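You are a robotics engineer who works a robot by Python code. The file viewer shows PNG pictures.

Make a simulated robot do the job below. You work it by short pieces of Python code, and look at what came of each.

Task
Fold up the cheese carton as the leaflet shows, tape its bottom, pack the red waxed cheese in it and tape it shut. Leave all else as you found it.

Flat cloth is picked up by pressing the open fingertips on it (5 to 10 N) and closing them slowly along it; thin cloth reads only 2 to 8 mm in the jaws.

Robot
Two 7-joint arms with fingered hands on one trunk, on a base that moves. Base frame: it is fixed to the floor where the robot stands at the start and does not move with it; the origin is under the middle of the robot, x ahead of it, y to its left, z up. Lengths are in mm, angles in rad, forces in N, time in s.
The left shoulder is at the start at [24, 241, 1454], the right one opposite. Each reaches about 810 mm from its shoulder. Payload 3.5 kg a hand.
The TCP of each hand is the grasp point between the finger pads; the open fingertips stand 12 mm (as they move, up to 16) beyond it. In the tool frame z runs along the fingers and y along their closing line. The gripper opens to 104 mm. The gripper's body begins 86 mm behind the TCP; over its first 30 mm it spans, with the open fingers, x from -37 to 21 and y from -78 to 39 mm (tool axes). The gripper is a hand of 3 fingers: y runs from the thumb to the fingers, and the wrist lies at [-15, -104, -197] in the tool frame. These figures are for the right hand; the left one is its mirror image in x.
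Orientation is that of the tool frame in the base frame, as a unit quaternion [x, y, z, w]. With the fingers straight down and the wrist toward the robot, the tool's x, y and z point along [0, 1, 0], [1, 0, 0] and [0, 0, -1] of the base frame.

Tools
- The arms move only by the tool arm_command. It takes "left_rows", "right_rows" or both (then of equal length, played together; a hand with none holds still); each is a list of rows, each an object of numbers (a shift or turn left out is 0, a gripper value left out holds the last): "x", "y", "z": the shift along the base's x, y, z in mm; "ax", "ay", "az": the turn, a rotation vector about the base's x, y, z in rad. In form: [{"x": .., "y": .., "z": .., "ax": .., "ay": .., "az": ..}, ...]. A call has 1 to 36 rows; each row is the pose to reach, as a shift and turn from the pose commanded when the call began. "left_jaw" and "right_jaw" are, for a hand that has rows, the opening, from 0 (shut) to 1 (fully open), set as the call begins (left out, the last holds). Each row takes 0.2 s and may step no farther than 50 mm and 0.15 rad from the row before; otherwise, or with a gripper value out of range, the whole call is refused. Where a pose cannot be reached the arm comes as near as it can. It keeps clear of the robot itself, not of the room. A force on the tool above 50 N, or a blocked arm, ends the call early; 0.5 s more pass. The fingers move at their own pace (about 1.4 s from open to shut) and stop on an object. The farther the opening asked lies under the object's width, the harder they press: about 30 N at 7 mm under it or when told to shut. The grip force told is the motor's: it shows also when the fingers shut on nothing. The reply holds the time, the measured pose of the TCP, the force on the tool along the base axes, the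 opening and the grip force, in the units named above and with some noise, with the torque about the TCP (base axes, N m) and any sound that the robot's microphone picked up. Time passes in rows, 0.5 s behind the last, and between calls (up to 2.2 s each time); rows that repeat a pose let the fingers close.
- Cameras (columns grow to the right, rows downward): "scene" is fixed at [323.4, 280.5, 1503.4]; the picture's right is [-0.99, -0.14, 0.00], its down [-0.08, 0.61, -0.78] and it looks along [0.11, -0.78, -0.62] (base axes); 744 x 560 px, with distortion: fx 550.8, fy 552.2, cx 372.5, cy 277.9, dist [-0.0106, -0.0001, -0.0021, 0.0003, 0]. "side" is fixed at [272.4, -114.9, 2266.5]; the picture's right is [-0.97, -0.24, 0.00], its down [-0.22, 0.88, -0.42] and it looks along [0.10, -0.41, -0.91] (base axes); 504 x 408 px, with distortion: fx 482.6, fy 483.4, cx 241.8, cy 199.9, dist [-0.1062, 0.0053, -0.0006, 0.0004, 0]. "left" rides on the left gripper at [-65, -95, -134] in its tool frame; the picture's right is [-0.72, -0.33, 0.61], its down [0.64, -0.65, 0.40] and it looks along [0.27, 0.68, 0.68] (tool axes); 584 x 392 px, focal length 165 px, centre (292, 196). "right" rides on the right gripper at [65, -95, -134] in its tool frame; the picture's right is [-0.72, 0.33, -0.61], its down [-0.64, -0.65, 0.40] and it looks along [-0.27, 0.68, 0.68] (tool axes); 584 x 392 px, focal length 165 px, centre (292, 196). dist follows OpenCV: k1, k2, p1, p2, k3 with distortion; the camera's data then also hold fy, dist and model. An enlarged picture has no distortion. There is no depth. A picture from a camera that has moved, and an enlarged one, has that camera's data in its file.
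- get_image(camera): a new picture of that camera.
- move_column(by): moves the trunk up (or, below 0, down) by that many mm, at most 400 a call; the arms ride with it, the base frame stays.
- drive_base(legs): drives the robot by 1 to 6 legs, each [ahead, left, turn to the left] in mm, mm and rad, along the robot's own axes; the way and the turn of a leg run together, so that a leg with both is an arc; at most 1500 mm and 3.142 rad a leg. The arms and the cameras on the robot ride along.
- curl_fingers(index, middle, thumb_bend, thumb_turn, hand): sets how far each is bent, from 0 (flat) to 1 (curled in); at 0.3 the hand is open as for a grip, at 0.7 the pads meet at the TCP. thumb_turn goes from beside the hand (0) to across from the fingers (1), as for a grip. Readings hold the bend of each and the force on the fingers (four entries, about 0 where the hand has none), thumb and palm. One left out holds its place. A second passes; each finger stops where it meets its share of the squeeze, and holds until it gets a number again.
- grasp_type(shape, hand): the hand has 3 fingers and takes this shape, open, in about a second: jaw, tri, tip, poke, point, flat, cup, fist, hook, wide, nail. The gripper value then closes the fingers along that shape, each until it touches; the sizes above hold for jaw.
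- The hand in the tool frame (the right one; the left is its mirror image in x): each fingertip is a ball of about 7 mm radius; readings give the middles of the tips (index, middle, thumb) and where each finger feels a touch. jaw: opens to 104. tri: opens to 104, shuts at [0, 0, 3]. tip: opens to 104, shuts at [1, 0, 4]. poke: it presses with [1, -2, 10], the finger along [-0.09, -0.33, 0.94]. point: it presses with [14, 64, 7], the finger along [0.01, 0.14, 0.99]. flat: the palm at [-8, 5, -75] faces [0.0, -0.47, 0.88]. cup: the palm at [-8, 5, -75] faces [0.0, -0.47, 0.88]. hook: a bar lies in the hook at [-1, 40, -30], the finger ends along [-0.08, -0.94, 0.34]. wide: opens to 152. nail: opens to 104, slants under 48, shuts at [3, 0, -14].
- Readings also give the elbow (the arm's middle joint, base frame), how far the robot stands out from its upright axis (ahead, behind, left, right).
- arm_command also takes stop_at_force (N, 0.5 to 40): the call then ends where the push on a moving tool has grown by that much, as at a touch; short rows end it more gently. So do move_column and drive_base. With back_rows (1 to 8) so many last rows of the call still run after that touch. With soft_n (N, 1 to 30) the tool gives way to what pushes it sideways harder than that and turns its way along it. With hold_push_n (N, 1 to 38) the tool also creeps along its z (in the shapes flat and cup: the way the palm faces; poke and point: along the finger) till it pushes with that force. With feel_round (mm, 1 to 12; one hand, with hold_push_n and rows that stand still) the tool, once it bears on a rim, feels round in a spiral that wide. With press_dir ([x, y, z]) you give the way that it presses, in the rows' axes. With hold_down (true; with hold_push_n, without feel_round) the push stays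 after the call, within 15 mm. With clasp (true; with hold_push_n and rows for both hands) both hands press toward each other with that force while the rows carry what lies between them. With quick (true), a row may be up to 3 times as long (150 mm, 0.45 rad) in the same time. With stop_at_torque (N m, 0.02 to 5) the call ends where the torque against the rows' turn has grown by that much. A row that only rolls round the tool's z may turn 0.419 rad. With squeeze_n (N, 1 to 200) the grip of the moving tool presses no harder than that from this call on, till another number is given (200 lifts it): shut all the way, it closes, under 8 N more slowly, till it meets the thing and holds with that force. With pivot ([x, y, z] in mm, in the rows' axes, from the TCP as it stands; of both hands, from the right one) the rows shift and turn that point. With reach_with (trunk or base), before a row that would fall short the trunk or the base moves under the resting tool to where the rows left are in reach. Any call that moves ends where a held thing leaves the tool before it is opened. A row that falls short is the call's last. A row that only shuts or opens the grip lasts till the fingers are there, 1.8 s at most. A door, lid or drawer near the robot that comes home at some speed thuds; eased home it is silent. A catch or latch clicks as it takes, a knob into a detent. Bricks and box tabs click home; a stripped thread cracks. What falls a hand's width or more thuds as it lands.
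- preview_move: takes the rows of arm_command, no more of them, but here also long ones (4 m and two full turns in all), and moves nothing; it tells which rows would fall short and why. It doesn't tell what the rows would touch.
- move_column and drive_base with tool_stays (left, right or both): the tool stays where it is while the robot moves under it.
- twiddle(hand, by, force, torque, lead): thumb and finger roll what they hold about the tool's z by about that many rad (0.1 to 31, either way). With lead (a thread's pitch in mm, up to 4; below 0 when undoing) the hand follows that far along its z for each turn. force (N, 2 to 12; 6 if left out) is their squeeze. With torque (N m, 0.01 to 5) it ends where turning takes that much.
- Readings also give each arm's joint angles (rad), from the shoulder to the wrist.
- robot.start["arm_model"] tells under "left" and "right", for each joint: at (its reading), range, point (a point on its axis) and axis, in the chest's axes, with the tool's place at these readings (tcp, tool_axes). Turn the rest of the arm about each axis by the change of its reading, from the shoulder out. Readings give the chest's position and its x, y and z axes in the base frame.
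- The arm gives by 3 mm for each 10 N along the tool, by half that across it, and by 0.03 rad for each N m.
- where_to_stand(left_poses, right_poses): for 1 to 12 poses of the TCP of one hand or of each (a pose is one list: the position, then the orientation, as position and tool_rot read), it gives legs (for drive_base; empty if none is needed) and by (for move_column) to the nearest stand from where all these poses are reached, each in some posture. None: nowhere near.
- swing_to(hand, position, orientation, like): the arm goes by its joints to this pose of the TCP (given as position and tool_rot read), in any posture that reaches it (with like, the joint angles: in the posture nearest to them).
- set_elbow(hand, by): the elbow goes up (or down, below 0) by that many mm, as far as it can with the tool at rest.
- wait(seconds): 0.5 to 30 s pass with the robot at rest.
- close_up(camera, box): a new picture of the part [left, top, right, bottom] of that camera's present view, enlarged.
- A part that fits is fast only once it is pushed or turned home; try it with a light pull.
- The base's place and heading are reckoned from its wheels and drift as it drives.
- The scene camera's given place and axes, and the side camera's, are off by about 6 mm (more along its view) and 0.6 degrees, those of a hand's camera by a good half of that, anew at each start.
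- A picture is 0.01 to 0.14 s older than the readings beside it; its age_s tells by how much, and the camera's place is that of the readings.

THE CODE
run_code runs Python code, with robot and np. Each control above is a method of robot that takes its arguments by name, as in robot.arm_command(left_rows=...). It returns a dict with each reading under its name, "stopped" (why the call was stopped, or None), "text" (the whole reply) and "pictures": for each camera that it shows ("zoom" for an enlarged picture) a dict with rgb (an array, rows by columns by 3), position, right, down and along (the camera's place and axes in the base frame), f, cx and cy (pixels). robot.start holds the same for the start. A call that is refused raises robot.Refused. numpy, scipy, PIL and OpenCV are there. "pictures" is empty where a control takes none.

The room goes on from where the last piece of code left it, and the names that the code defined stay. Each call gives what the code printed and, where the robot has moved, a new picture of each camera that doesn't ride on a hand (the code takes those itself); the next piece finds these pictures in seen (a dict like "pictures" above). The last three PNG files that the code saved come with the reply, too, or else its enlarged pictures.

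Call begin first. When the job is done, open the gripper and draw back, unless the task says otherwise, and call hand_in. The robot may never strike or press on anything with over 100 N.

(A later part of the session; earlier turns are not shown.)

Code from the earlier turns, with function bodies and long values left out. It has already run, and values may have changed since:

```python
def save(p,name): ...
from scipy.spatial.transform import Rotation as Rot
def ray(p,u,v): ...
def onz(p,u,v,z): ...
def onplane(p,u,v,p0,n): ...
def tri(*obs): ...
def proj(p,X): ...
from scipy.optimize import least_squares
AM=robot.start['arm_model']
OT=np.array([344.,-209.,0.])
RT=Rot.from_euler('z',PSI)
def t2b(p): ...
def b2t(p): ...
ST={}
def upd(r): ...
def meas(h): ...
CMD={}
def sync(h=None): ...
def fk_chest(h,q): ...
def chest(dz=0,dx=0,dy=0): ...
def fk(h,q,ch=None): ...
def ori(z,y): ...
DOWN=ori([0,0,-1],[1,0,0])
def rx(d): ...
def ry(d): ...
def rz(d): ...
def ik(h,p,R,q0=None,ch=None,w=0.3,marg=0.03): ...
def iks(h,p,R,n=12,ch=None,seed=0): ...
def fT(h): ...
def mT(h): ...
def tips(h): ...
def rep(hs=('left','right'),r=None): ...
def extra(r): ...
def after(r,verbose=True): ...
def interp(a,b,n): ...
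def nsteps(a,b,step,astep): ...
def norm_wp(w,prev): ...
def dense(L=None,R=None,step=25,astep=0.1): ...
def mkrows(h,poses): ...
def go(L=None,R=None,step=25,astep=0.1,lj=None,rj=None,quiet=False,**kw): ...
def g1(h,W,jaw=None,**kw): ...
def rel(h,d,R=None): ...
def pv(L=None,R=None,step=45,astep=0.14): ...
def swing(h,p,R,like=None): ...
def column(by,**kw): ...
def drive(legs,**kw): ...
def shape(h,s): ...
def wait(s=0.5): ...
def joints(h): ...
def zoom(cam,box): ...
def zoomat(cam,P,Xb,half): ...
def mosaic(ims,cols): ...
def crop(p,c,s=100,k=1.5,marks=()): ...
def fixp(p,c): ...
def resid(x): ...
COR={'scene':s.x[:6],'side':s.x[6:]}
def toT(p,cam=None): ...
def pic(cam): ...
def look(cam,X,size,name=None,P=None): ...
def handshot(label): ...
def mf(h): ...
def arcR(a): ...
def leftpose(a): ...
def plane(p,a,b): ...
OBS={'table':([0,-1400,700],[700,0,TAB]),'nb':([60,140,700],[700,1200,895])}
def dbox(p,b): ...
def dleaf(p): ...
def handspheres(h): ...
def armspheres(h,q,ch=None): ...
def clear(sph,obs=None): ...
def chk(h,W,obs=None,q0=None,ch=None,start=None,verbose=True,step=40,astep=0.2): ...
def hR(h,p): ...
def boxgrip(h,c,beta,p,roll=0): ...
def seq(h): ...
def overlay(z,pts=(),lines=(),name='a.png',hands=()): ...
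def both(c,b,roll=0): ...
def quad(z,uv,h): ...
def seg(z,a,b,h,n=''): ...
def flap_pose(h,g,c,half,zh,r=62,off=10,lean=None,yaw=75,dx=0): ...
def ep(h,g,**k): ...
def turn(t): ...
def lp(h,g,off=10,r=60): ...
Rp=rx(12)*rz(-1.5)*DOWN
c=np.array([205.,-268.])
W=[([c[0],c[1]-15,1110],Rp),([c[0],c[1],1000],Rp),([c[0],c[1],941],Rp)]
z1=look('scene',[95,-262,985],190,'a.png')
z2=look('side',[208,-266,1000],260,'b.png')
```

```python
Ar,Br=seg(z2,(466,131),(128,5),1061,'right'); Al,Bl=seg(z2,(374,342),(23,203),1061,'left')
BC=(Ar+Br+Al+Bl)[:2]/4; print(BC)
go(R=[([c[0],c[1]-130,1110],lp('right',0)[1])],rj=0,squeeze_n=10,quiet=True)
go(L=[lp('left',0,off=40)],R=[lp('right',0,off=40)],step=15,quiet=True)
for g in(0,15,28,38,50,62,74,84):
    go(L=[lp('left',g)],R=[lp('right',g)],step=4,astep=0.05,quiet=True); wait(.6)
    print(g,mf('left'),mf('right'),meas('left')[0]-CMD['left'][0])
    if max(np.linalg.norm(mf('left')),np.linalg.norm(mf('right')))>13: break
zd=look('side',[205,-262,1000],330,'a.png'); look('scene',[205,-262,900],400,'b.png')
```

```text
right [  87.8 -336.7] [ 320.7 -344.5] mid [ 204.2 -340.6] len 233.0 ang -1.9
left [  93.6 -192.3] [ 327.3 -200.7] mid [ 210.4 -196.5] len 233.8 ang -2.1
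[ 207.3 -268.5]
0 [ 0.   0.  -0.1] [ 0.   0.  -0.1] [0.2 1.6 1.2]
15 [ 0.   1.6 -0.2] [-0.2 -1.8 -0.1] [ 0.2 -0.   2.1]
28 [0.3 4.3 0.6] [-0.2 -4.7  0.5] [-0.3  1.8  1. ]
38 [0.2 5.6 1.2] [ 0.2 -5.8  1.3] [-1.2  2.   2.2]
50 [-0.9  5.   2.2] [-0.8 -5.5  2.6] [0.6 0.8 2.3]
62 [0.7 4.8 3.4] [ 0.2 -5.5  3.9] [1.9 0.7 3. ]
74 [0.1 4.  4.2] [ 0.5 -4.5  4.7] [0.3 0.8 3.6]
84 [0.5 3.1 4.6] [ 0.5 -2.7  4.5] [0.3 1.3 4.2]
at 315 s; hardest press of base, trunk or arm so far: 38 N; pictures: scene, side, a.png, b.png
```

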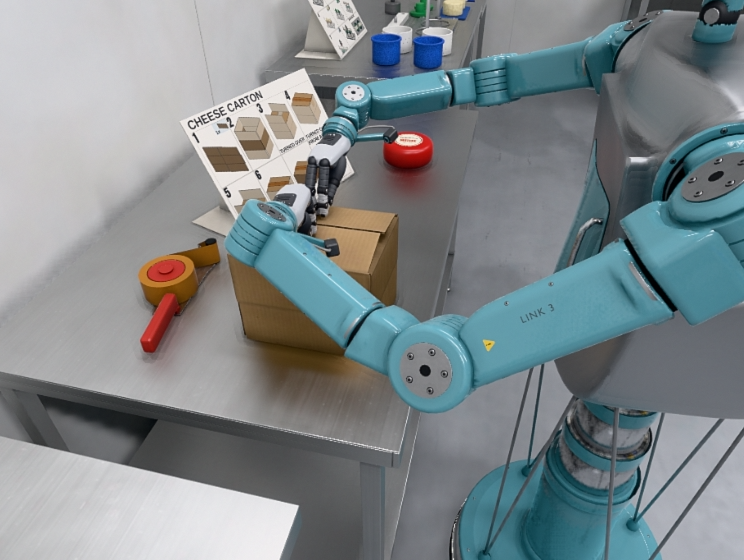

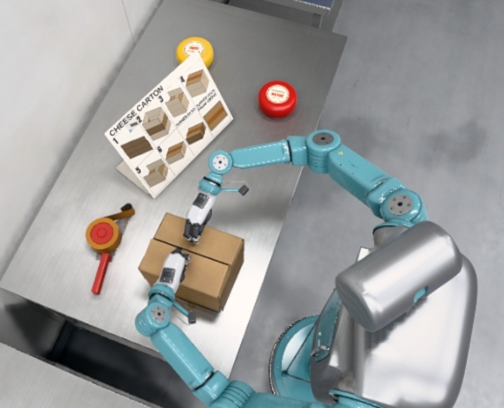

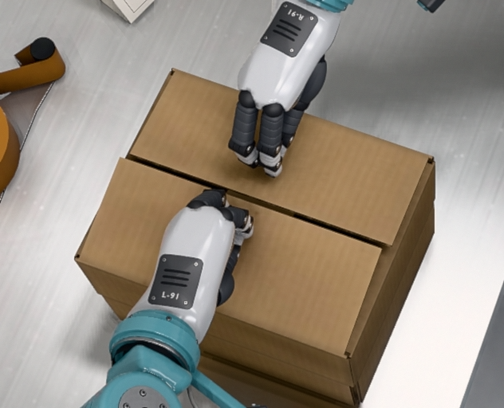

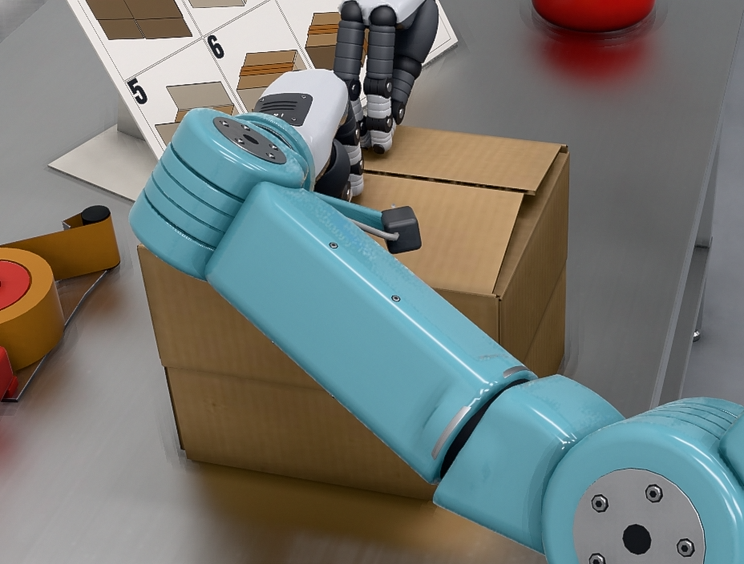

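```python
for g in(89,93,96,99,102):
    go(L=[lp('left',g)],R=[lp('right',g)],step=2,astep=0.05,quiet=True); wait(.6)
    print(g,mf('left'),mf('right'),tips('left')[:,2],tips('right')[:,2])
    if max(mf('left')[2],mf('right')[2])>9: break
zd=look('side',[205,-262,975],330,'a.png'); wait(3)
for g in(80,70,60,50):
    go(L=[lp('left',g)],R=[lp('right',g)],step=4,astep=0.05,quiet=True); wait(.6)
    print(g,mf('left'),mf('right'))
go(L=[rel('left',[0,60,60]),([170,40,1130],rx(-25)*rz(-50)*DOWN)],R=[rel('right',[0,-60,60]),([170,-470,1100],rx(15)*rz(40)*DOWN)],step=20,quiet=True)
look('side',[205,-262,975],330,'b.png'); look('right',[205,-262,975],330,'c.png')
```

```text
89 [0.1 2.2 4. ] [ 0.1 -1.6  4.4] [993.8 990.5 990.9] [990.2 987.4 988. ]
93 [1.3 0.3 3.8] [ 0.3 -1.8  3.8] [987.2 984.7 986.4] [987.4 984.6 985.2]
96 [0.7 1.4 3.7] [-0.2 -1.5  6.5] [984.1 981.6 983.3] [984.2 981.4 981.7]
99 [-0.8  1.6  8.5] [-0.8 -2.3 11.8] [983.8 981.3 983.2] [985.1 982.3 981.3]
80 [-0.2  0.5  0.6] [ 0.1 -0.6  0.8]
70 [-0.  -0.   0.1] [0.1 0.2 0.1]
60 [ 0.2  0.3 -0. ] [-0.2  0.5 -0.1]
50 [-0.3 -0.4 -0.1] [ 0.2 -0.1 -0.3]
at 334 s; hardest press of base, trunk or arm so far: 38 N; pictures: scene, side, a.png, b.png, c.png
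```

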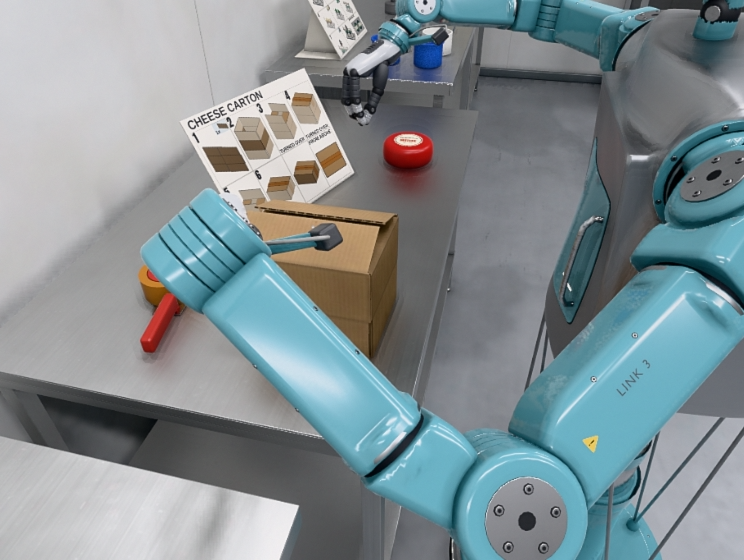

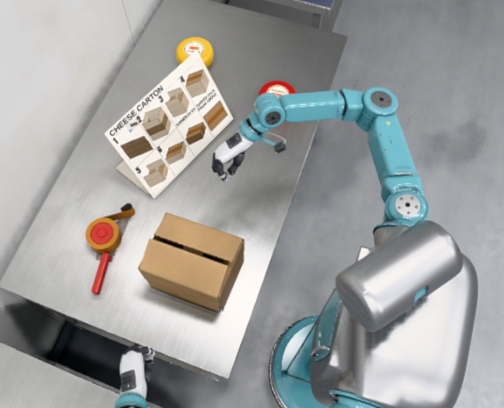

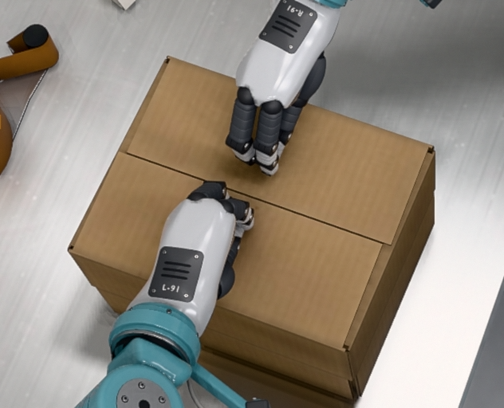

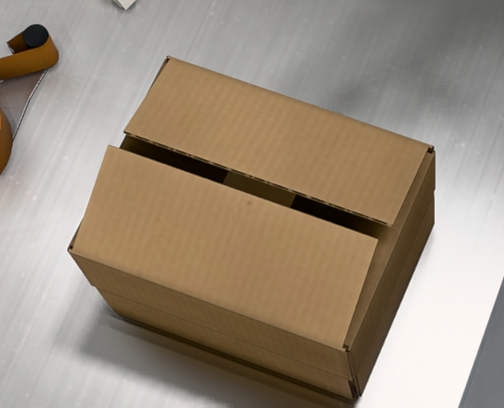

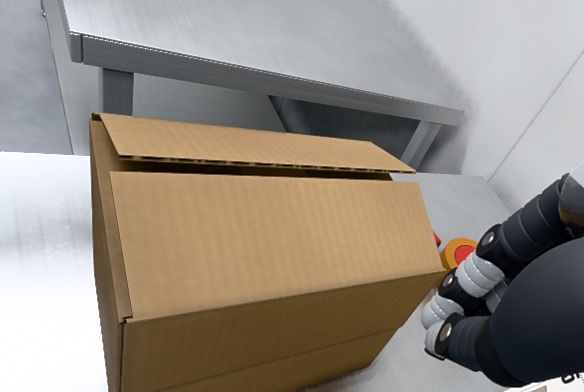

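```python
go(L=[([60,90,1000],rx(-10)*rz(-20)*DOWN)],quiet=True)
GD=look('side',[510,-240,815],340,'a.png'); GD2=look('side',[508,-350,825],130,'b.png'); GS=look('scene',[505,-240,805],260,'c.png')
```

```text
at 336 s; hardest press of base, trunk or arm so far: 38 N; pictures: scene, side, a.png, b.png, c.png
```

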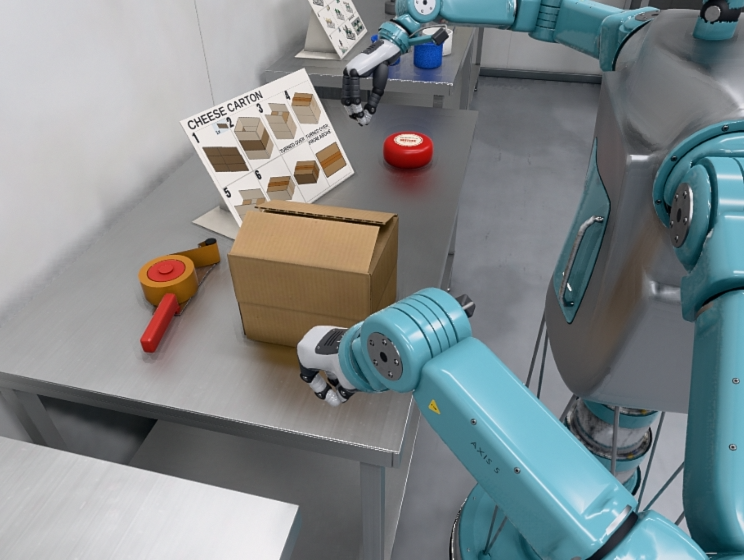

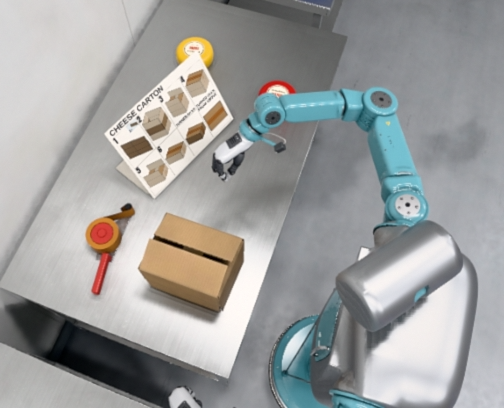

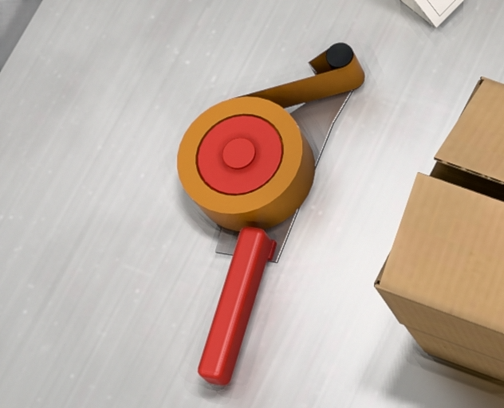

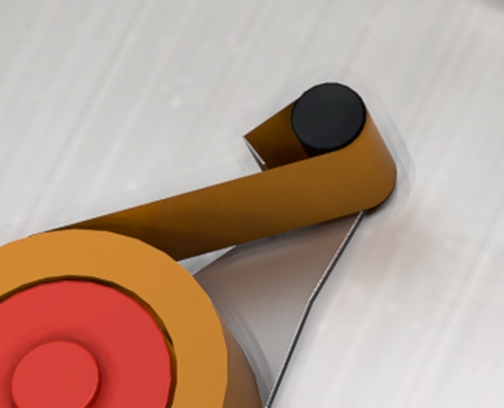

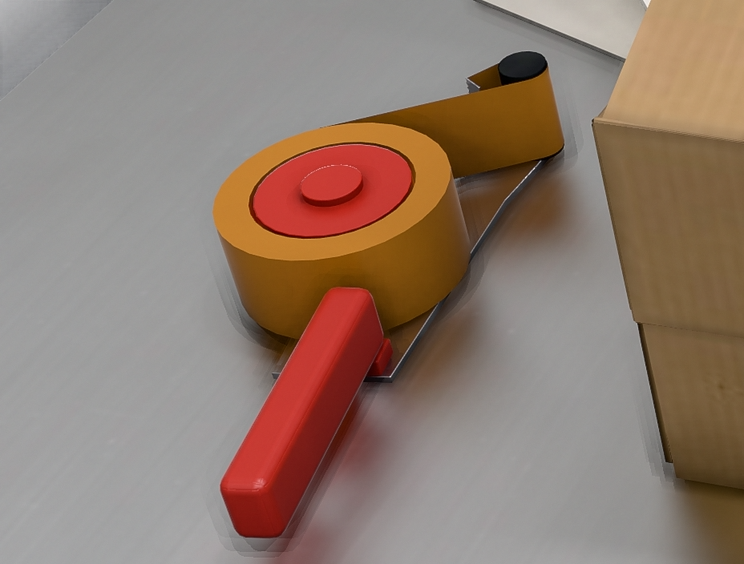

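```python
rol=tri((GD2,328,118),(GS,523,67)); bla=tri((GD2,244,136),(GS,467,79)); hub=tri((GD,238,153),(GS,332,183)); print(rol,bla,hub)
zt=rol[0][2]
print('roller r',np.linalg.norm(onz(GD2,291,118,zt)-onz(GD2,365,118,zt))/2,'roll r',np.linalg.norm(onz(GD,177,157,831)-onz(GD,301,157,831))/2, (onz(GD,177,157,831)+onz(GD,301,157,831))/2)
for a,b in[((243,228),(331,289)),((265,231),(370,291)),((200,371),(222,485)),((223,377),(266,491))]: print(tri((GD,*a),(GS,*b)))
print('plate',tri((GD,276,262),(GS,391,379)),tri((GD,216,253),(GS,273,376)),onz(GD2,310,300,782),onz(GD2,362,213,782))
# far and near silhouettes of the handle
for uv in[(240,234),(198,368)]: print('far side',onz(GD,*uv,820))
for uv in[(267,262),(232,372)]: print('near side',onz(GD,*uv,794))
print('end bottom',onplane(GS,233,531,[473,-85,0],[-.196,.98,0]),onplane(GS,278,535,[473,-85,0],[-.196,.98,0]),'end top',onplane(GS,222,490,[473,-85,0],[-.196,.98,0]),onplane(GS,268,496,[473,-85,0],[-.196,.98,0]))
```

```text
(array([ 495. , -383.7,  832.1]), [0.4, 0.4]) (array([ 518.6, -369. ,  830.9]), [0.4, 0.4]) (array([ 535.9, -269.6,  835.5]), [0.6, 0.6])
roller r 12.118235461052468 roll r 53.69147643978134 [ 536.  -267.4  831. ]
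(array([ 506.8, -212.7,  822. ]), [0.3, 0.3])
(array([ 488.9, -216.6,  821.1]), [0.4, 0.4])
(array([485. , -89.3, 821. ]), [0.4, 0.4])
(array([465.6, -91.1, 820.2]), [0.9, 0.9])
plate (array([ 482.1, -203.4,  780.4]), [0.6, 0.6]) (array([ 535.6, -192.8,  780.6]), [0.2, 0.2]) [ 492.4 -338.   782. ] [ 489.6 -372.3  782. ]
far side [ 507.9 -207.3  820. ]
far side [487.8 -91.3 820. ]
near side [ 484.9 -197.8  794. ]
near side [ 469.4 -101.2  794. ]
end bottom [482.5 -83.1 800.9] [464.3 -86.7 799.1] end top [480.8 -83.4 824.7] [462.8 -87.  821.9]
at 336 s; hardest press of base, trunk or arm so far: 38 N; pictures: none, as the robot has not moved
```

```python
# gun frame: origin roller centre at mid width; columns h (to handle end), v (roll side), n = h x v = -w (plate side)
def gunR(h,v):
    h=np.array(h,float);v=np.array(v,float); return Rot.from_matrix(np.column_stack([h,v,np.cross(h,v)]))
a=np.radians(9.8); GUN0=(np.array([495,-383.7,807.]),gunR([-np.sin(a),np.cos(a),0],[np.cos(a),np.sin(a),0]))
def comp(A,B): return (A[0]+A[1].apply(B[0]),A[1]*B[1])
def inv(A): return (-A[1].inv().apply(A[0]),A[1].inv())
def gunpose(p,phi,yaw=0):
    f=np.radians(phi); return (np.array(p,float),rz(yaw)*gunR([-np.cos(f),0,np.sin(f)],[np.sin(f),0,np.cos(f)]))
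def tool_in_gun(sig,hg=200,hc=(0,7,-55)):
    R=rx(-sig); return (np.array([hg,32.5,0])-R.apply(hc),R)
OBS_SAVE=dict(OBS)
def torso(ch):
    c,R=ch
    return lambda p: dbox(R.T@(p-c),([-150,-190,-400],[150,190,80]))
def stroke(Xn,Y,top,yaw=0,pe=20):
    c=np.array([Xn+123,Y,0]); P=[(135,top-45,86),(135,top+5,80),(100,top+12,70),(0,top+12,50),(-113,top+12,pe+10),(-135,top,pe),(-135,top-65,pe),(-145,top-70,58)]
    return [gunpose(c+rz(yaw).apply([x,0,0])+[0,0,z],ph,yaw) for x,z,ph in P]
def study(sig,cx,cy,cz,yaw,top=974,Xn=85,Y=-380,pe=20):
    pitch=np.interp(cz,[1054,1254,1454],[0.17,0.092,0.012]); ch=(np.array([cx,cy,cz]),Rot.from_rotvec([0,pitch,0]).as_matrix())
    W=[comp(g,tool_in_gun(sig)) for g in stroke(Xn,Y,top,yaw,pe)]; best=None; tf=torso(ch); rg=np.array(AM['right']['range'])
    for q0 in ([0.6,0.5,-0.3,1.3,0,-0.3,-1.0],[0.6,0.5,-0.3,1.3,-1.5,-0.5,0.5],[0.6,0.5,-0.3,1.3,1.5,0.5,-2.0]):
        q=np.array(q0); em=0; mm=9; cl=999; ct=999
        for p,R in W:
            q,e=ik('right',p,R,q,ch,w=1.0,marg=0.15); em=max(em,e); mm=min(mm,np.minimum(q-rg[:,0],rg[:,1]-q).min())
            sp=armspheres('right',q,ch); cl=min(cl,clear(sp)[0][0]); ct=min(ct,min(tf(c)-r for n,c,r in sp if n!='upper'))
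        if best is None or em<best[0]: best=(round(em,1),round(mm,2),cl,round(ct))
        if em<1: break
    return best
import itertools,time
t0=time.time()
for sig,yaw in itertools.product((0,28),(0,-30)):
    for cx,cy,cz in[(-330,-230,1300),(-330,-380,1300),(-400,-300,1300),(-280,-130,1300)]:
        print(sig,yaw,(cx,cy,cz),study(sig,cx,cy,cz,yaw),study(sig,cx,cy,cz-90,yaw,top=886))
print(time.time()-t0, comp(gunpose([0,0,0],90),tool_in_gun(28))[1].apply([-15,-104,-197]))
```

```text
0 0 (-330, -230, 1300) (np.float64(8.5), np.float64(0.16), 113, 15) (np.float64(7.9), np.float64(0.17), 69, 0)
0 0 (-330, -380, 1300) (np.float64(13.3), np.float64(0.16), 113, -77) (np.float64(12.7), np.float64(0.17), 69, -55)
0 0 (-400, -300, 1300) (np.float64(55.9), np.float64(0.16), 113, -5) (np.float64(55.4), np.float64(0.16), 69, -4)
0 0 (-280, -130, 1300) (np.float64(0.0), np.float64(0.15), 113, -58) (np.float64(0.0), np.float64(0.15), 69, -59)
0 -30 (-330, -230, 1300) (np.float64(0.0), np.float64(0.15), 133, -113) (np.float64(0.0), np.float64(0.15), 92, -108)
0 -30 (-330, -380, 1300) (np.float64(0.0), np.float64(0.15), 133, -122) (np.float64(0.0), np.float64(0.15), 92, -113)
0 -30 (-400, -300, 1300) (np.float64(3.0), np.float64(0.15), 133, -101) (np.float64(2.3), np.float64(0.15), 92, -98)
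0 -30 (-280, -130, 1300) (np.float64(0.0), np.float64(0.15), 133, -85) (np.float64(0.0), np.float64(0.15), 92, -85)
28 0 (-330, -230, 1300) (np.float64(0.1), np.float64(0.15), 99, -83) (np.float64(0.0), np.float64(0.15), 84, -83)
28 0 (-330, -380, 1300) (np.float64(0.1), np.float64(0.31), 99, -29) (np.float64(0.1), np.float64(0.31), 84, -18)
28 0 (-400, -300, 1300) (np.float64(28.1), np.float64(0.16), 99, -80) (np.float64(27.4), np.float64(0.16), 84, -6)
28 0 (-280, -130, 1300) (np.float64(2.4), np.float64(0.15), 101, -26) (np.float64(1.1), np.float64(0.15), 85, -73)
28 -30 (-330, -230, 1300) (np.float64(0.0), np.float64(0.4), 90, -53) (np.float64(0.0), np.float64(0.41), 67, -40)
28 -30 (-330, -380, 1300) (np.float64(26.9), np.float64(0.15), 109, -84) (np.float64(25.9), np.float64(0.15), 81, -74)
28 -30 (-400, -300, 1300) (np.float64(3.6), np.float64(0.15), 93, -55) (np.float64(2.3), np.float64(0.15), 69, -81)
28 -30 (-280, -130, 1300) (np.float64(0.0), np.float64(0.15), 90, -78) (np.float64(0.0), np.float64(0.15), 67, -73)
93.40616917610168 [-184.3 -125.1  -15. ]
at 336 s; hardest press of base, trunk or arm so far: 38 N; pictures: none, as the robot has not moved
```

```python
Rq=rx(55)*DOWN
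go(R=[([207,-430,1000],Rq)],rj=1.0); tp=Rq.apply(np.array(ST['right_fingertips'])); print(tp)
yawc=-np.degrees(np.arctan2(tp[0][1]-(tp[2][1]+1.5),tp[0][0]-tp[2][0])); print(yawc); Rq=rz(yawc)*Rq
W=[([207,-390,888],Rq),([207,-245,888],Rq)]
chk('right',W); pv(R=W)
go(R=W[:1],step=15); go(R=W[1:],step=5,stop_at_force=4); go(R=[rel('right',[0,-60,20])],quiet=True)
zd=look('side',[205,-140,975],330,'a.png')
```

```text
R p [ 207.8 -430.2  999.3] err [ 0.8 -0.2 -0.7] rot [ 0.2  0.2 -0.4] F [-0.2  1.  -1. ] M [0.01, -0.01, 0.02] w 97.9 g 0.0 ff [0.0, 0.0, 0.0, 0.1, 0.0, 0.1]
[[ 57.6   6.    3.6]
 [ 59.   -3.2 -11. ]
 [-59.5   0.5  -0.7]]
-1.9872739882612058
r [ 207. -390.  888.] err 0.0 marg 0.56 j5 [(132, 'knuck', 'table'), (135, 'palm', 'table')] elb [-137. -656. 1107.]
r [ 207. -245.  888.] err 0.0 marg 0.36 j5 [(132, 'knuck', 'table'), (135, 'palm', 'table')] elb [ -51. -594. 1141.]
PV 7 every row is in reach
right fingertips at the last pose, as now bent (base frame): [[586.0, -474.0, 891.0], [585.0, -483.0, 876.0], [469.0, -463.0, 887.0]]
R p [ 209.5 -389.8  887.7] err [ 2.5  0.2 -0.3] rot [ 0.3  0.1 -0.2] F [1.1 0.1 0.5] M [-0.02, 0.04, -0.02] w 97.9 g 0.1 ff [0.0, 0.0, 0.0, 0.0, 0.0, 0.1]
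R p [ 208.7 -243.8  886.1] err [ 1.7  1.2 -1.9] rot [ 0.3  0.1 -0.2] F [-0.2 -0.2 -0.8] M [0.01, -0.01, 0.01] w 98.0 g 0.1 ff [0.3, 0.0, 0.0, 0.0, 0.4, 0.0]
at 349 s; hardest press of base, trunk or arm so far: 38 N; pictures: scene, side, a.png
```

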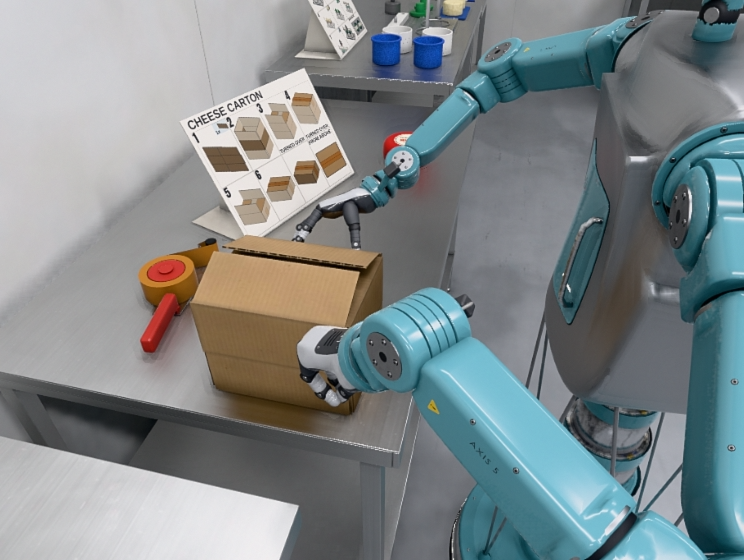

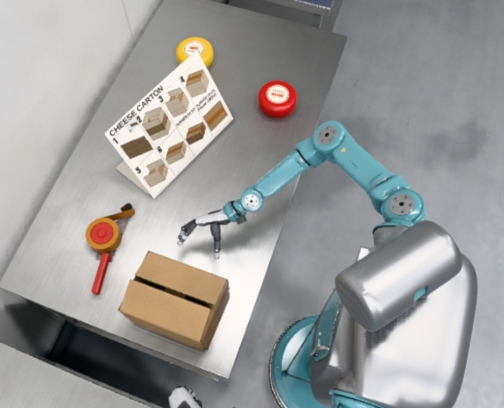

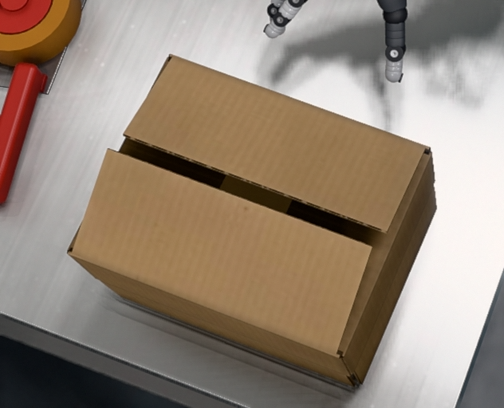

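```python
P=quad(zd,[(169,54),(431,150),(340,358),(67,253)],972)
BX={'box':([82,-238,779],[332,-48,1005])}
hubT=comp(GUN0,(np.array([106.5,60,0]),Rot.identity()))[0]; print(hubT)
Rg=rz(12)*ry(-12)*DOWN; Pg=hubT+[0,0,3]
def mkch(cx,cy,cz): 
    pitch=np.interp(cz,[1054,1254,1454],[0.17,0.092,0.012]); return (np.array([cx,cy,cz],float),Rot.from_rotvec([0,pitch,0]).as_matrix())
for c in[(-205,-192,1100),(-195,-192,1054),(-195,-140,1054)]:
    ch=mkch(*c); print(c)
    chk('right',[(Pg+[0,0,100],Rg),(Pg,Rg)],BX,q0=[1,0.5,-0.3,0.8,0,-0.6,0.5],ch=ch,start=(Pg+[-100,-80,150],Rg))
print(robot.where_to_stand(right_poses=[t2b(Pg).tolist()+(RT*Rg).as_quat().tolist()])['text'])
```

```text
[[326.6, -233.1], [83.1, -230.2], [91.8, -46.6], [333.9, -48.1]] centre [ 208.8 -139.5  972. ]
 sides [(243.5, 179.3), (183.8, 87.3), (242.1, -0.4), (185.2, -92.3)]
[ 536.  -268.5  807. ]
(-205, -192, 1100)
r [ 536.  -268.5  910. ] err 10.6 marg 0.16 j4 [(33, 'cam', 'box'), (76, 'camarm', 'box')] elb [ 111. -372. 1086.]
r [ 536.  -268.5  810. ] err 20.4 marg 0.16 j4 [(26, 'cam', 'box'), (27, 'wrist', 'box')] elb [ 105. -373. 1034.]
(-195, -192, 1054)
r [ 536.  -268.5  910. ] err 3.5 marg 0.16 j4 [(33, 'cam', 'box'), (76, 'camarm', 'box')] elb [ 121. -371. 1066.]
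r [ 536.  -268.5  810. ] err 6.3 marg 0.16 j4 [(35, 'wrist', 'box'), (41, 'cam', 'box')] elb [ 119. -371. 1013.]
(-195, -140, 1054)
r [ 536.  -268.5  910. ] err 0.0 marg 0.38 j2 [(33, 'cam', 'box'), (76, 'camarm', 'box')] elb [ 127. -360. 1037.]
r [ 536.  -268.5  810. ] err 0.0 marg 0.23 j4 [(38, 'fore', 'box'), (39, 'wrist', 'box')] elb [ 123. -350. 1005.]
legs: [[75.0, 0.0, 0.0], [0.0, 0.0, 0.524]]
by: -200.0
at 351 s; hardest press of base, trunk or arm so far: 38 N; pictures: scene, side
```

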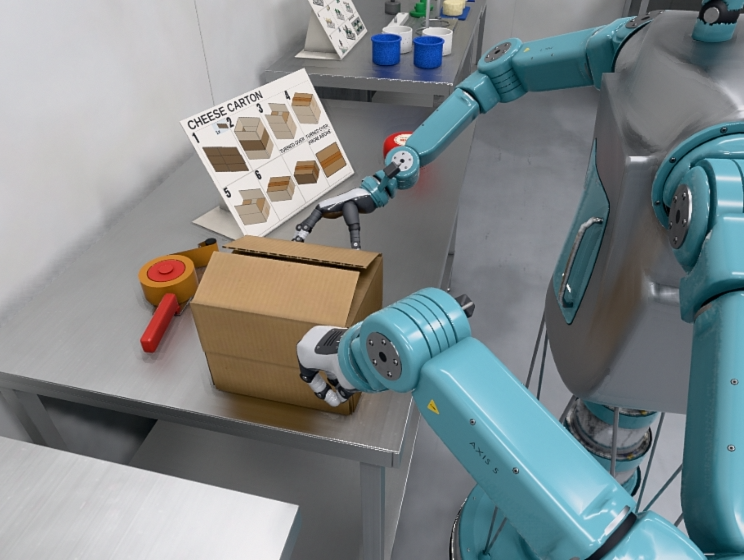

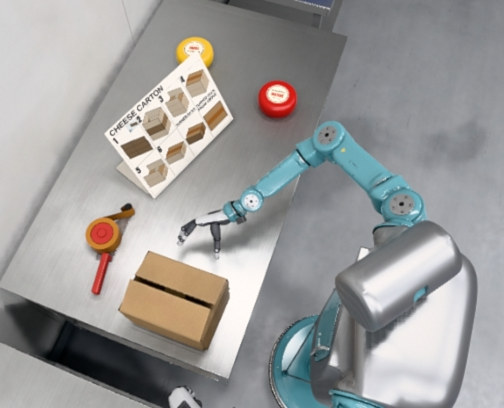

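```python
go(R=[rel('right',[0,-60,60]),([130,-600,1090],rz(-14)*ry(-12)*DOWN)],L=[None,([40,90,1080],rx(-10)*rz(-20)*DOWN)],step=30)
shape('right','wide')
drive([[70,0,0],[0,0,0.45]]); column(-60); rep(); print(b2t(list(ST['robot x, y, heading'][:2])+[0]))
W=[([420,-380,1000],Rg),(Pg+[0,0,110],Rg),(Pg,Rg)]
chk('right',W,BX); pv(R=W)
```

```text
L p [  39.1   89.2 1080.6] err [-0.9 -0.8  0.6] rot [-0.1  0.1  0.1] F [ 0.9  0.7 -0.5] M [-0.02, -0.03, -0.02] w 0.0 g 10.7 ff [0.0, 0.0, 0.0, 0.0, 0.1, 0.0]
R p [ 132.4 -597.8 1088.5] err [ 2.4  2.2 -1.5] rot [ 0.1 -0.5 -0.2] F [ 0.3  0.  -0.9] M [-0.02, -0.0, 0.02] w 98.0 g 0.0 ff [0.0, 0.0, 0.0, 0.0, 0.0, 0.1]
chest [-236.  -182.5 1255.7] [58.5, -375.4, 0.351]
chest [-222.5 -175.4 1197.2]
L p [ -54.7  224.9 1021. ] err [0. 0. 0.] rot [0. 0. 0.] F [-0.4  0.5 -0.1] M [-0.01, 0.01, 0.01] w 0.0 g 9.5 ff [0.0, 0.1, 0.1, 0.1, 0.0, 0.0]
R p [ 328.5 -355.9 1029.8] err [0. 0. 0.] rot [0. 0. 0.] F [-0.5  0.7  0. ] M [-0.01, -0.01, -0.01] w 151.9 g 0.1 ff [0.0, 0.0, 0.1, 0.0, 0.0, 0.1]
[-268.3 -193.     0. ]
r [ 420. -380. 1000.] err 0.0 marg 0.62 j4 [(124, 'cam', 'box'), (165, 'knuck', 'box')] elb [  85. -622. 1178.]
r [ 536.  -268.5  920. ] err 0.0 marg 1.15 j4 [(42, 'cam', 'box'), (78, 'camarm', 'box')] elb [ 177. -481. 1118.]
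r [ 536.  -268.5  810. ] err 0.0 marg 0.87 j4 [(39, 'wrist', 'box'), (48, 'cam', 'box')] elb [ 170. -446. 1072.]
PV 10 every row is in reach
right fingertips at the last pose, as now bent (base frame): [[928.0, -513.0, 841.0], [931.0, -530.0, 839.0], [768.0, -537.0, 807.0]]
at 361 s; hardest press of base, trunk or arm so far: 38 N; pictures: scene, side
```

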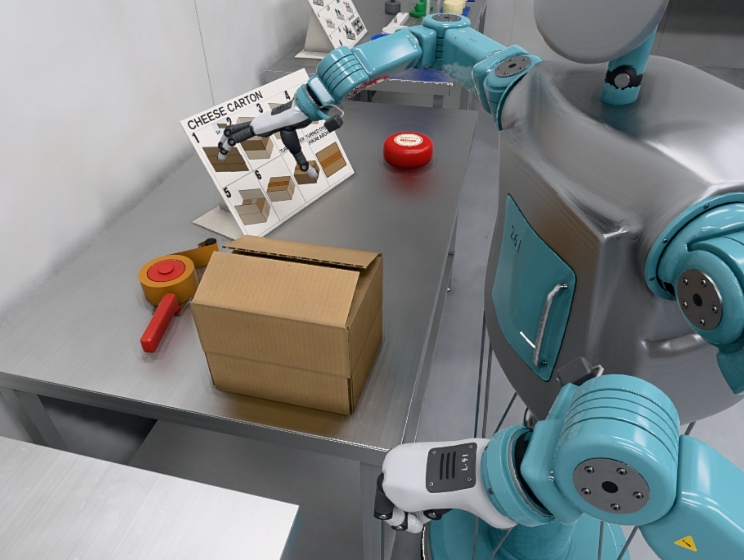

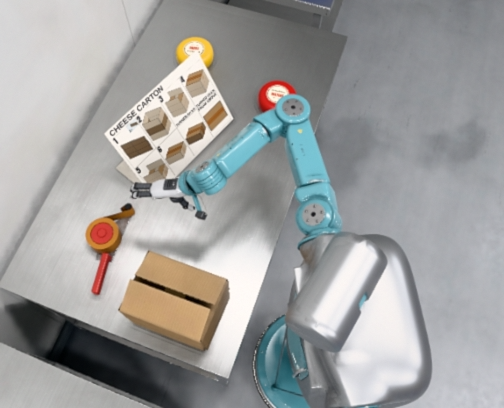

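```python
RT0=RT; OT0=OT.copy()
def toT(p,cam=None):
    if cam in COR:
        q=fixp(p,COR[cam]); q['position']=RT0.inv().apply(q['position']-OT0); R=RT0
    else: q=dict(p); q['position']=b2t(q['position']); R=RT
    for k in('right','down','along'): q[k]=R.inv().apply(q[k])
    return q
def shiftframe(d,yaw=0,about=None):
    # true = reckoned + d (and yaw about a point)
    global RT,OT
    about=np.array(about if about is not None else [0,0,0.]); b=t2b(about); RT=RT*rz(-yaw); OT=b-RT.apply(about+np.array([d[0],d[1],0.])); sync()
go(R=W[:2],step=20); wait(.5)
z1=look('scene',Pg+[0,0,80],250); overlay(z1,hands=['right'],name='a.png'); z2=look('side',Pg+[0,0,80],260); overlay(z2,hands=['right'],name='b.png')
z3=look('right',hubT,260); overlay(z3,pts=[hubT+[0,0,28.5],[495,-383.7,832],[482.1,-203.4,780.4]],name='c.png')
```

```text
R p [ 536.7 -269.3  919.8] err [ 0.7 -0.8 -0.2] rot [-0.   0.4  0.1] F [-0.2  0.1  1. ] M [0.03, 0.0, 0.02] w 151.9 g 0.1 ff [0.0, 0.0, 0.0, 0.0, 0.1, 0.0]
at 365 s; hardest press of base, trunk or arm so far: 38 N; pictures: scene, side, a.png, b.png, c.png
```

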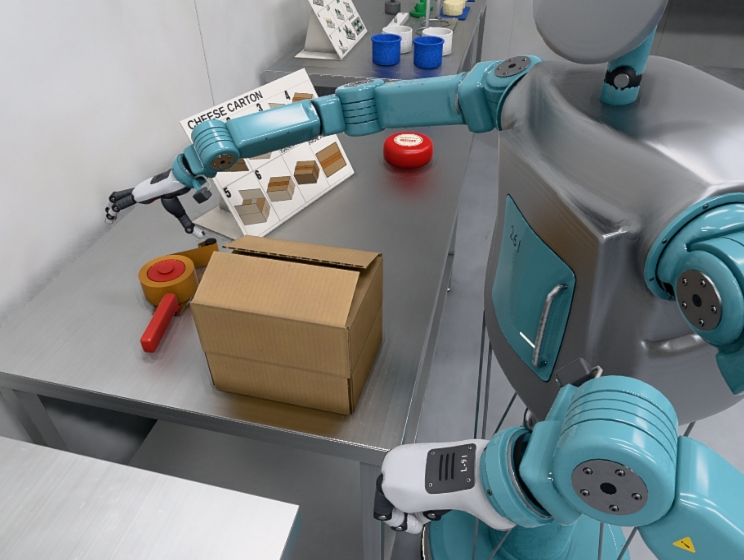

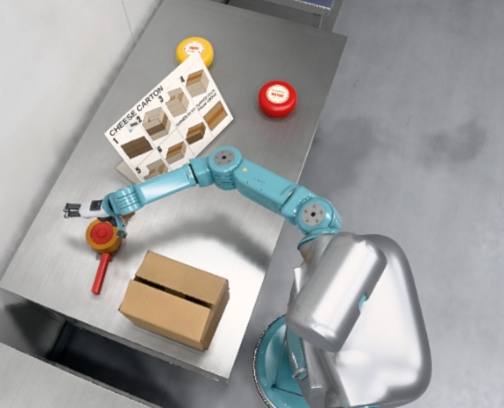

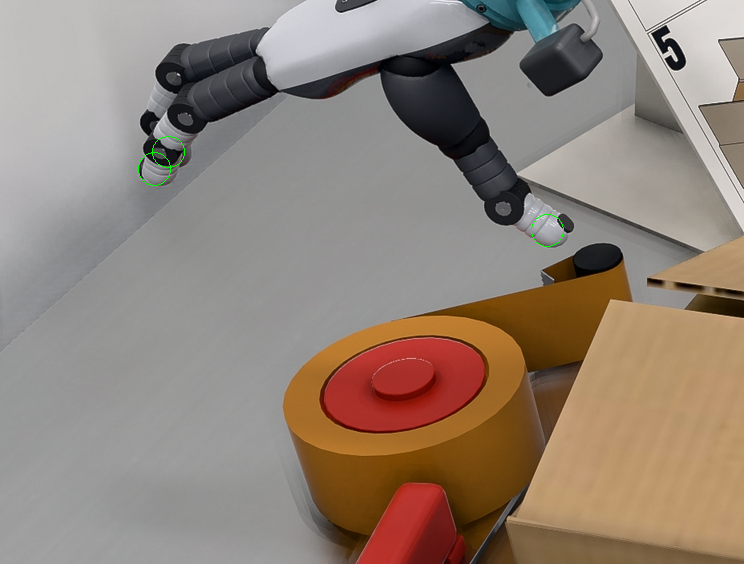

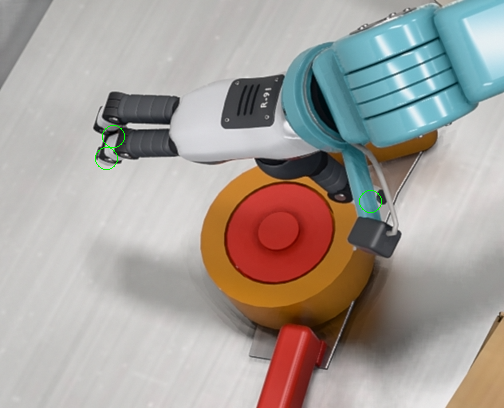

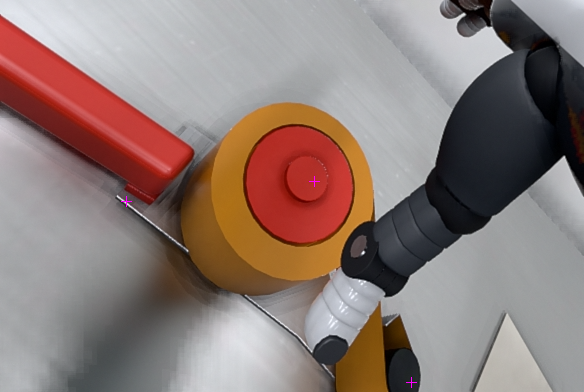

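```python
print(onz(z3,308,178,835.5)-hubT, onz(z3,117,197,781)-[482.1,-203.4,780.4])
Rg=rz(12)*ry(-5)*DOWN; Pg=hubT+[0,3,2]
go(R=[(Pg+[0,0,60],Rg)],step=15,quiet=True); go(R=[(Pg,Rg)],step=8,stop_at_force=4); wait(.5); F0=mf('right')
go(R=[None]*10,rj=0,squeeze_n=28); wait(1); rep(['right']); print(ST['right_fingertips'],ST.get('right_touch'),mf('right'))
look('right',hubT,260,'a.png')
```

```text
[-1.4  4.4 28.5] [-1.5  4.8  0.6]
R p [ 535.7 -266.1  808.8] err [-0.3 -0.5 -0.2] rot [-0.1  0.   0.2] F [-0.3 -0.4  0.2] M [0.02, 0.01, -0.04] w 151.9 g 0.0 ff [0.0, 0.0, 0.1, 0.0, 0.5, 0.0]
R p [ 535.8 -265.6  811.3] err [-0.2 -0.   2.3] rot [ 0.5 -0.   0.1] F [-2.3 -2.4  5.9] M [0.18, -0.06, -0.01] w 109.5 g 28.4 ff [33.8, 17.3, 0.0, 0.1, 51.1, 0.0]
R p [ 536.1 -265.4  811.4] err [0.1 0.1 2.4] rot [ 0.5 -0.   0. ] F [-1.8 -2.   6. ] M [0.24, -0.07, 0.03] w 109.2 g 27.6 ff [32.8, 17.5, 0.1, 0.0, 50.4, 0.0]
[[5.9, 61.4, 0.9], [-11.7, 52.3, 4.6], [0.7, -62.8, -1.5]] [[7.6, 51.9, -17.4], [-11.1, 47.3, 5.4], [1.5, -53.9, -27.7]] [-1.3 -1.7  6.4]
at 374 s; hardest press of base, trunk or arm so far: 38 N; pictures: scene, side, a.png
```

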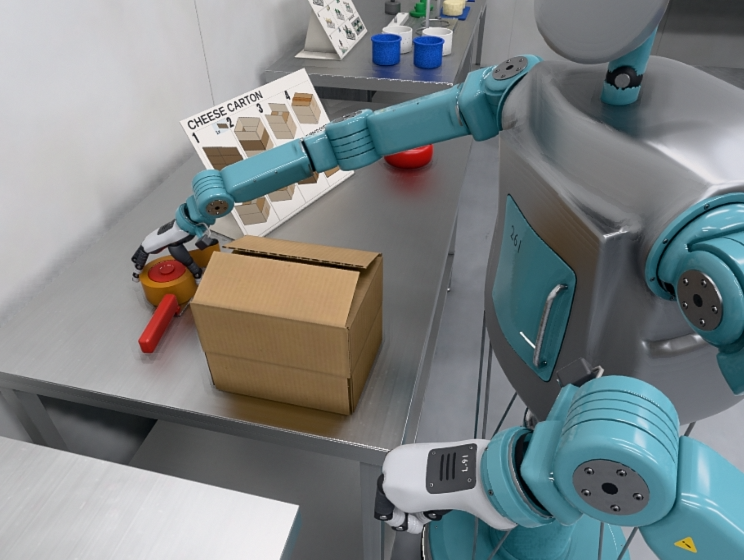

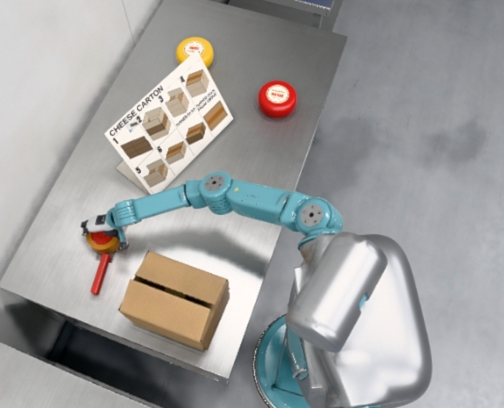

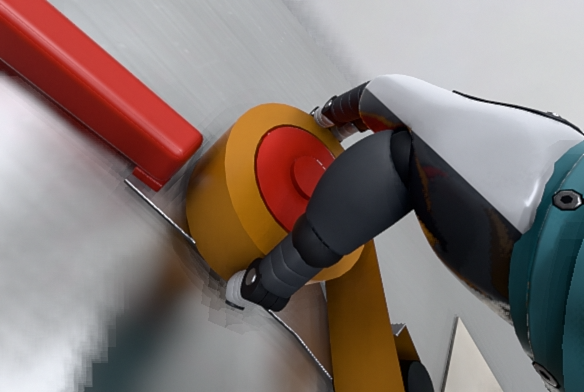

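```python
go(R=[rel('right',[0,0,22])],step=4); wait(1.5); print(mf('right'),mT('right'),ST['right_fingertips'],ST.get('right_touch'))
z1=look('scene',[505,-240,825],300,'a.png'); z3=look('right',hubT+[0,0,20],300,'b.png')
```

```text
R p [ 536.2 -264.5  828. ] err [ 0.2  1.  -3. ] rot [-0.1  0.1  0.2] F [-0.2  0.4 -3.4] M [-0.04, -0.01, -0.03] w 109.9 g 28.5 ff [34.2, 16.8, 0.0, 0.0, 51.0, 0.1]
[ 0.1  0.1 -4.2] [-0.1 -0.1  0. ] [[4.8, 60.5, 0.9], [-12.4, 53.1, 4.8], [3.1, -62.0, 0.1]] [[7.0, 53.4, -17.1], [-11.1, 48.9, 5.3], [2.9, -52.9, -26.0]]
at 377 s; hardest press of base, trunk or arm so far: 38 N; pictures: scene, side, a.png, b.png
```

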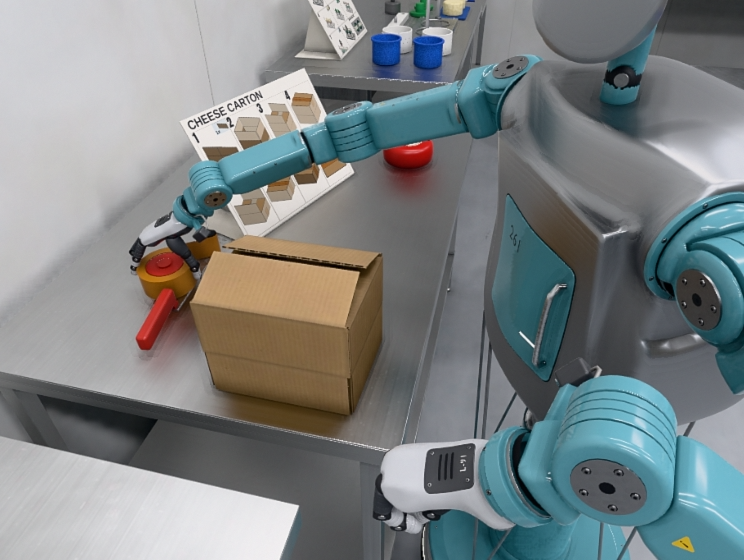

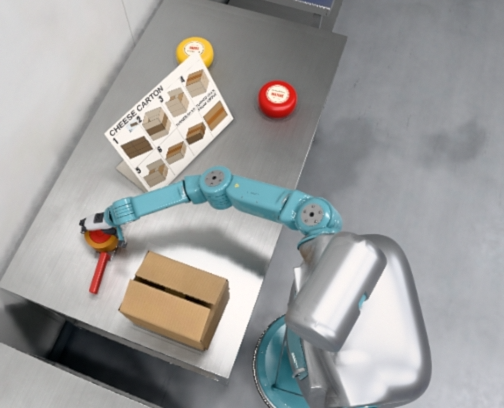

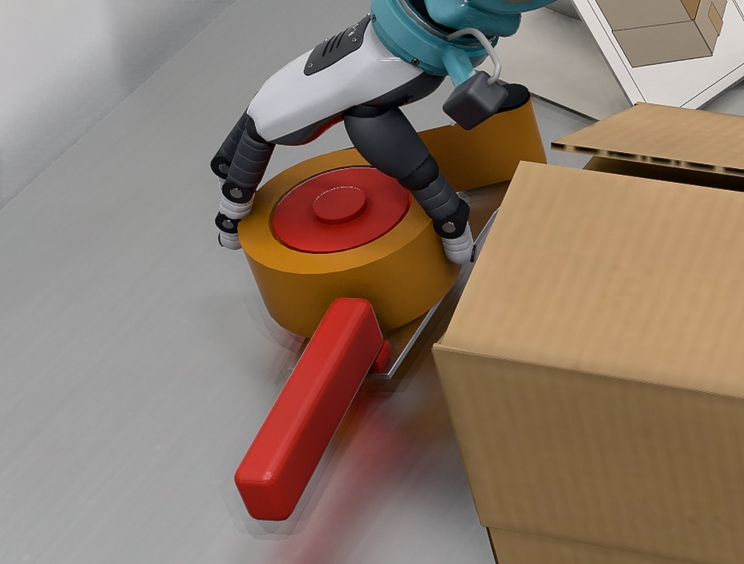

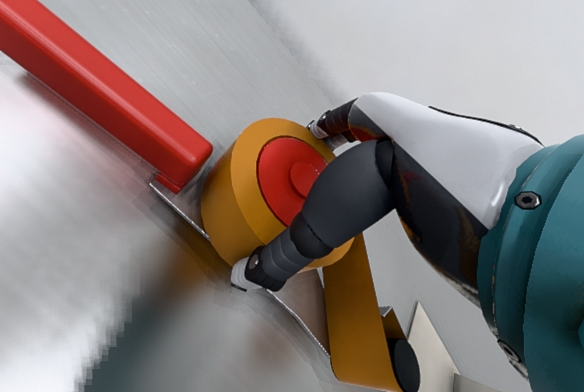

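```python
def circ(h,v,r,n,k=24): return [np.array([h+r*np.cos(t),v+r*np.sin(t),n]) for t in np.linspace(0,2*np.pi,k+1)]
def boxlines(lo,hi):
    L=[]
    for ax in range(3):
        o=[i for i in range(3) if i!=ax]
        for a in(lo,hi):
            for b in(lo,hi):
                p=np.zeros(3);q=np.zeros(3);p[ax]=lo[ax];q[ax]=hi[ax];p[o[0]]=q[o[0]]=a[o[0]];p[o[1]]=q[o[1]]=b[o[1]];L.append([p,q])
    return L
GUNL=[circ(0,0,12,-25),circ(0,0,12,25),circ(106.5,60,54,-24),circ(106.5,60,54,24),circ(106.5,60,13,-28.5),[np.array([10.5,25.8,-24]),np.array([10.5,25.8,24])],[np.array(x) for x in([12.1,-3.3,26],[45.5,5.3,26],[179.8,18,26],[181,72.5,26])]]+boxlines([166,21.5,-14.5],[298,43.5,12.5])
GP={'roller':[0,0,-25],'blade':[10.5,25.8,-24],'hub':[106.5,60,-28.5],'plate':[179.8,18,26.5],'plate2':[181,72.5,26.5],'roller2':[0,0,25],'blade2':[10.5,25.8,24]}
def gunlines(G): return [[G[0]+G[1].apply(p) for p in L] for L in GUNL]
def fitgun(G,obs,wp=0.02):
    def f(x):
        H=(G[0]+x[:3],Rot.from_rotvec(x[3:]/150)*G[1]); r=[]
        for z,k,uv in obs:
            X=H[0]+H[1].apply(GP[k] if isinstance(k,str) else k); r+=list((proj(z,X)-uv)*((X-z['position'])@z['along'])/z['f'])
        return np.r_[r,wp*x]
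    s=least_squares(f,np.zeros(6)); x=s.x; print('fit shift',x[:3],'rot',np.degrees(x[3:]/150),'res',s.fun[:-6]); return (G[0]+x[:3],Rot.from_rotvec(x[3:]/150)*G[1])
GinR=comp(inv(meas('right')),(GUN0[0]+[0,3,17],GUN0[1]))
GRASP0=(Pg.copy(),Rg)
go(R=[rel('right',[0,0,90])],step=10,quiet=True); go(R=[rel('right',[0,0,0],Rot.from_rotvec(np.radians(30)*GUN0[1].apply([0,1,0])))],step=10,astep=0.06); wait(2)
G=comp(meas('right'),GinR)
z3=look('right',G[0]+G[1].apply([130,40,0]),330); overlay(z3,lines=gunlines(G),name='a.png'); z1=look('scene',G[0]+G[1].apply([140,40,0]),330); overlay(z1,lines=gunlines(G),name='b.png')
```

```text
R p [ 535.7 -266.4  919.6] err [-0.3 -0.8 -1.4] rot [-0.1  0.3  0.4] F [-0.1  0.1 -4.7] M [-0.06, -0.04, -0.04] w 97.7 g 28.4 ff [39.3, 24.3, 0.1, 0.1, 66.8, 0.1]
at 384 s; hardest press of base, trunk or arm so far: 38 N; pictures: scene, side, a.png, b.png
```

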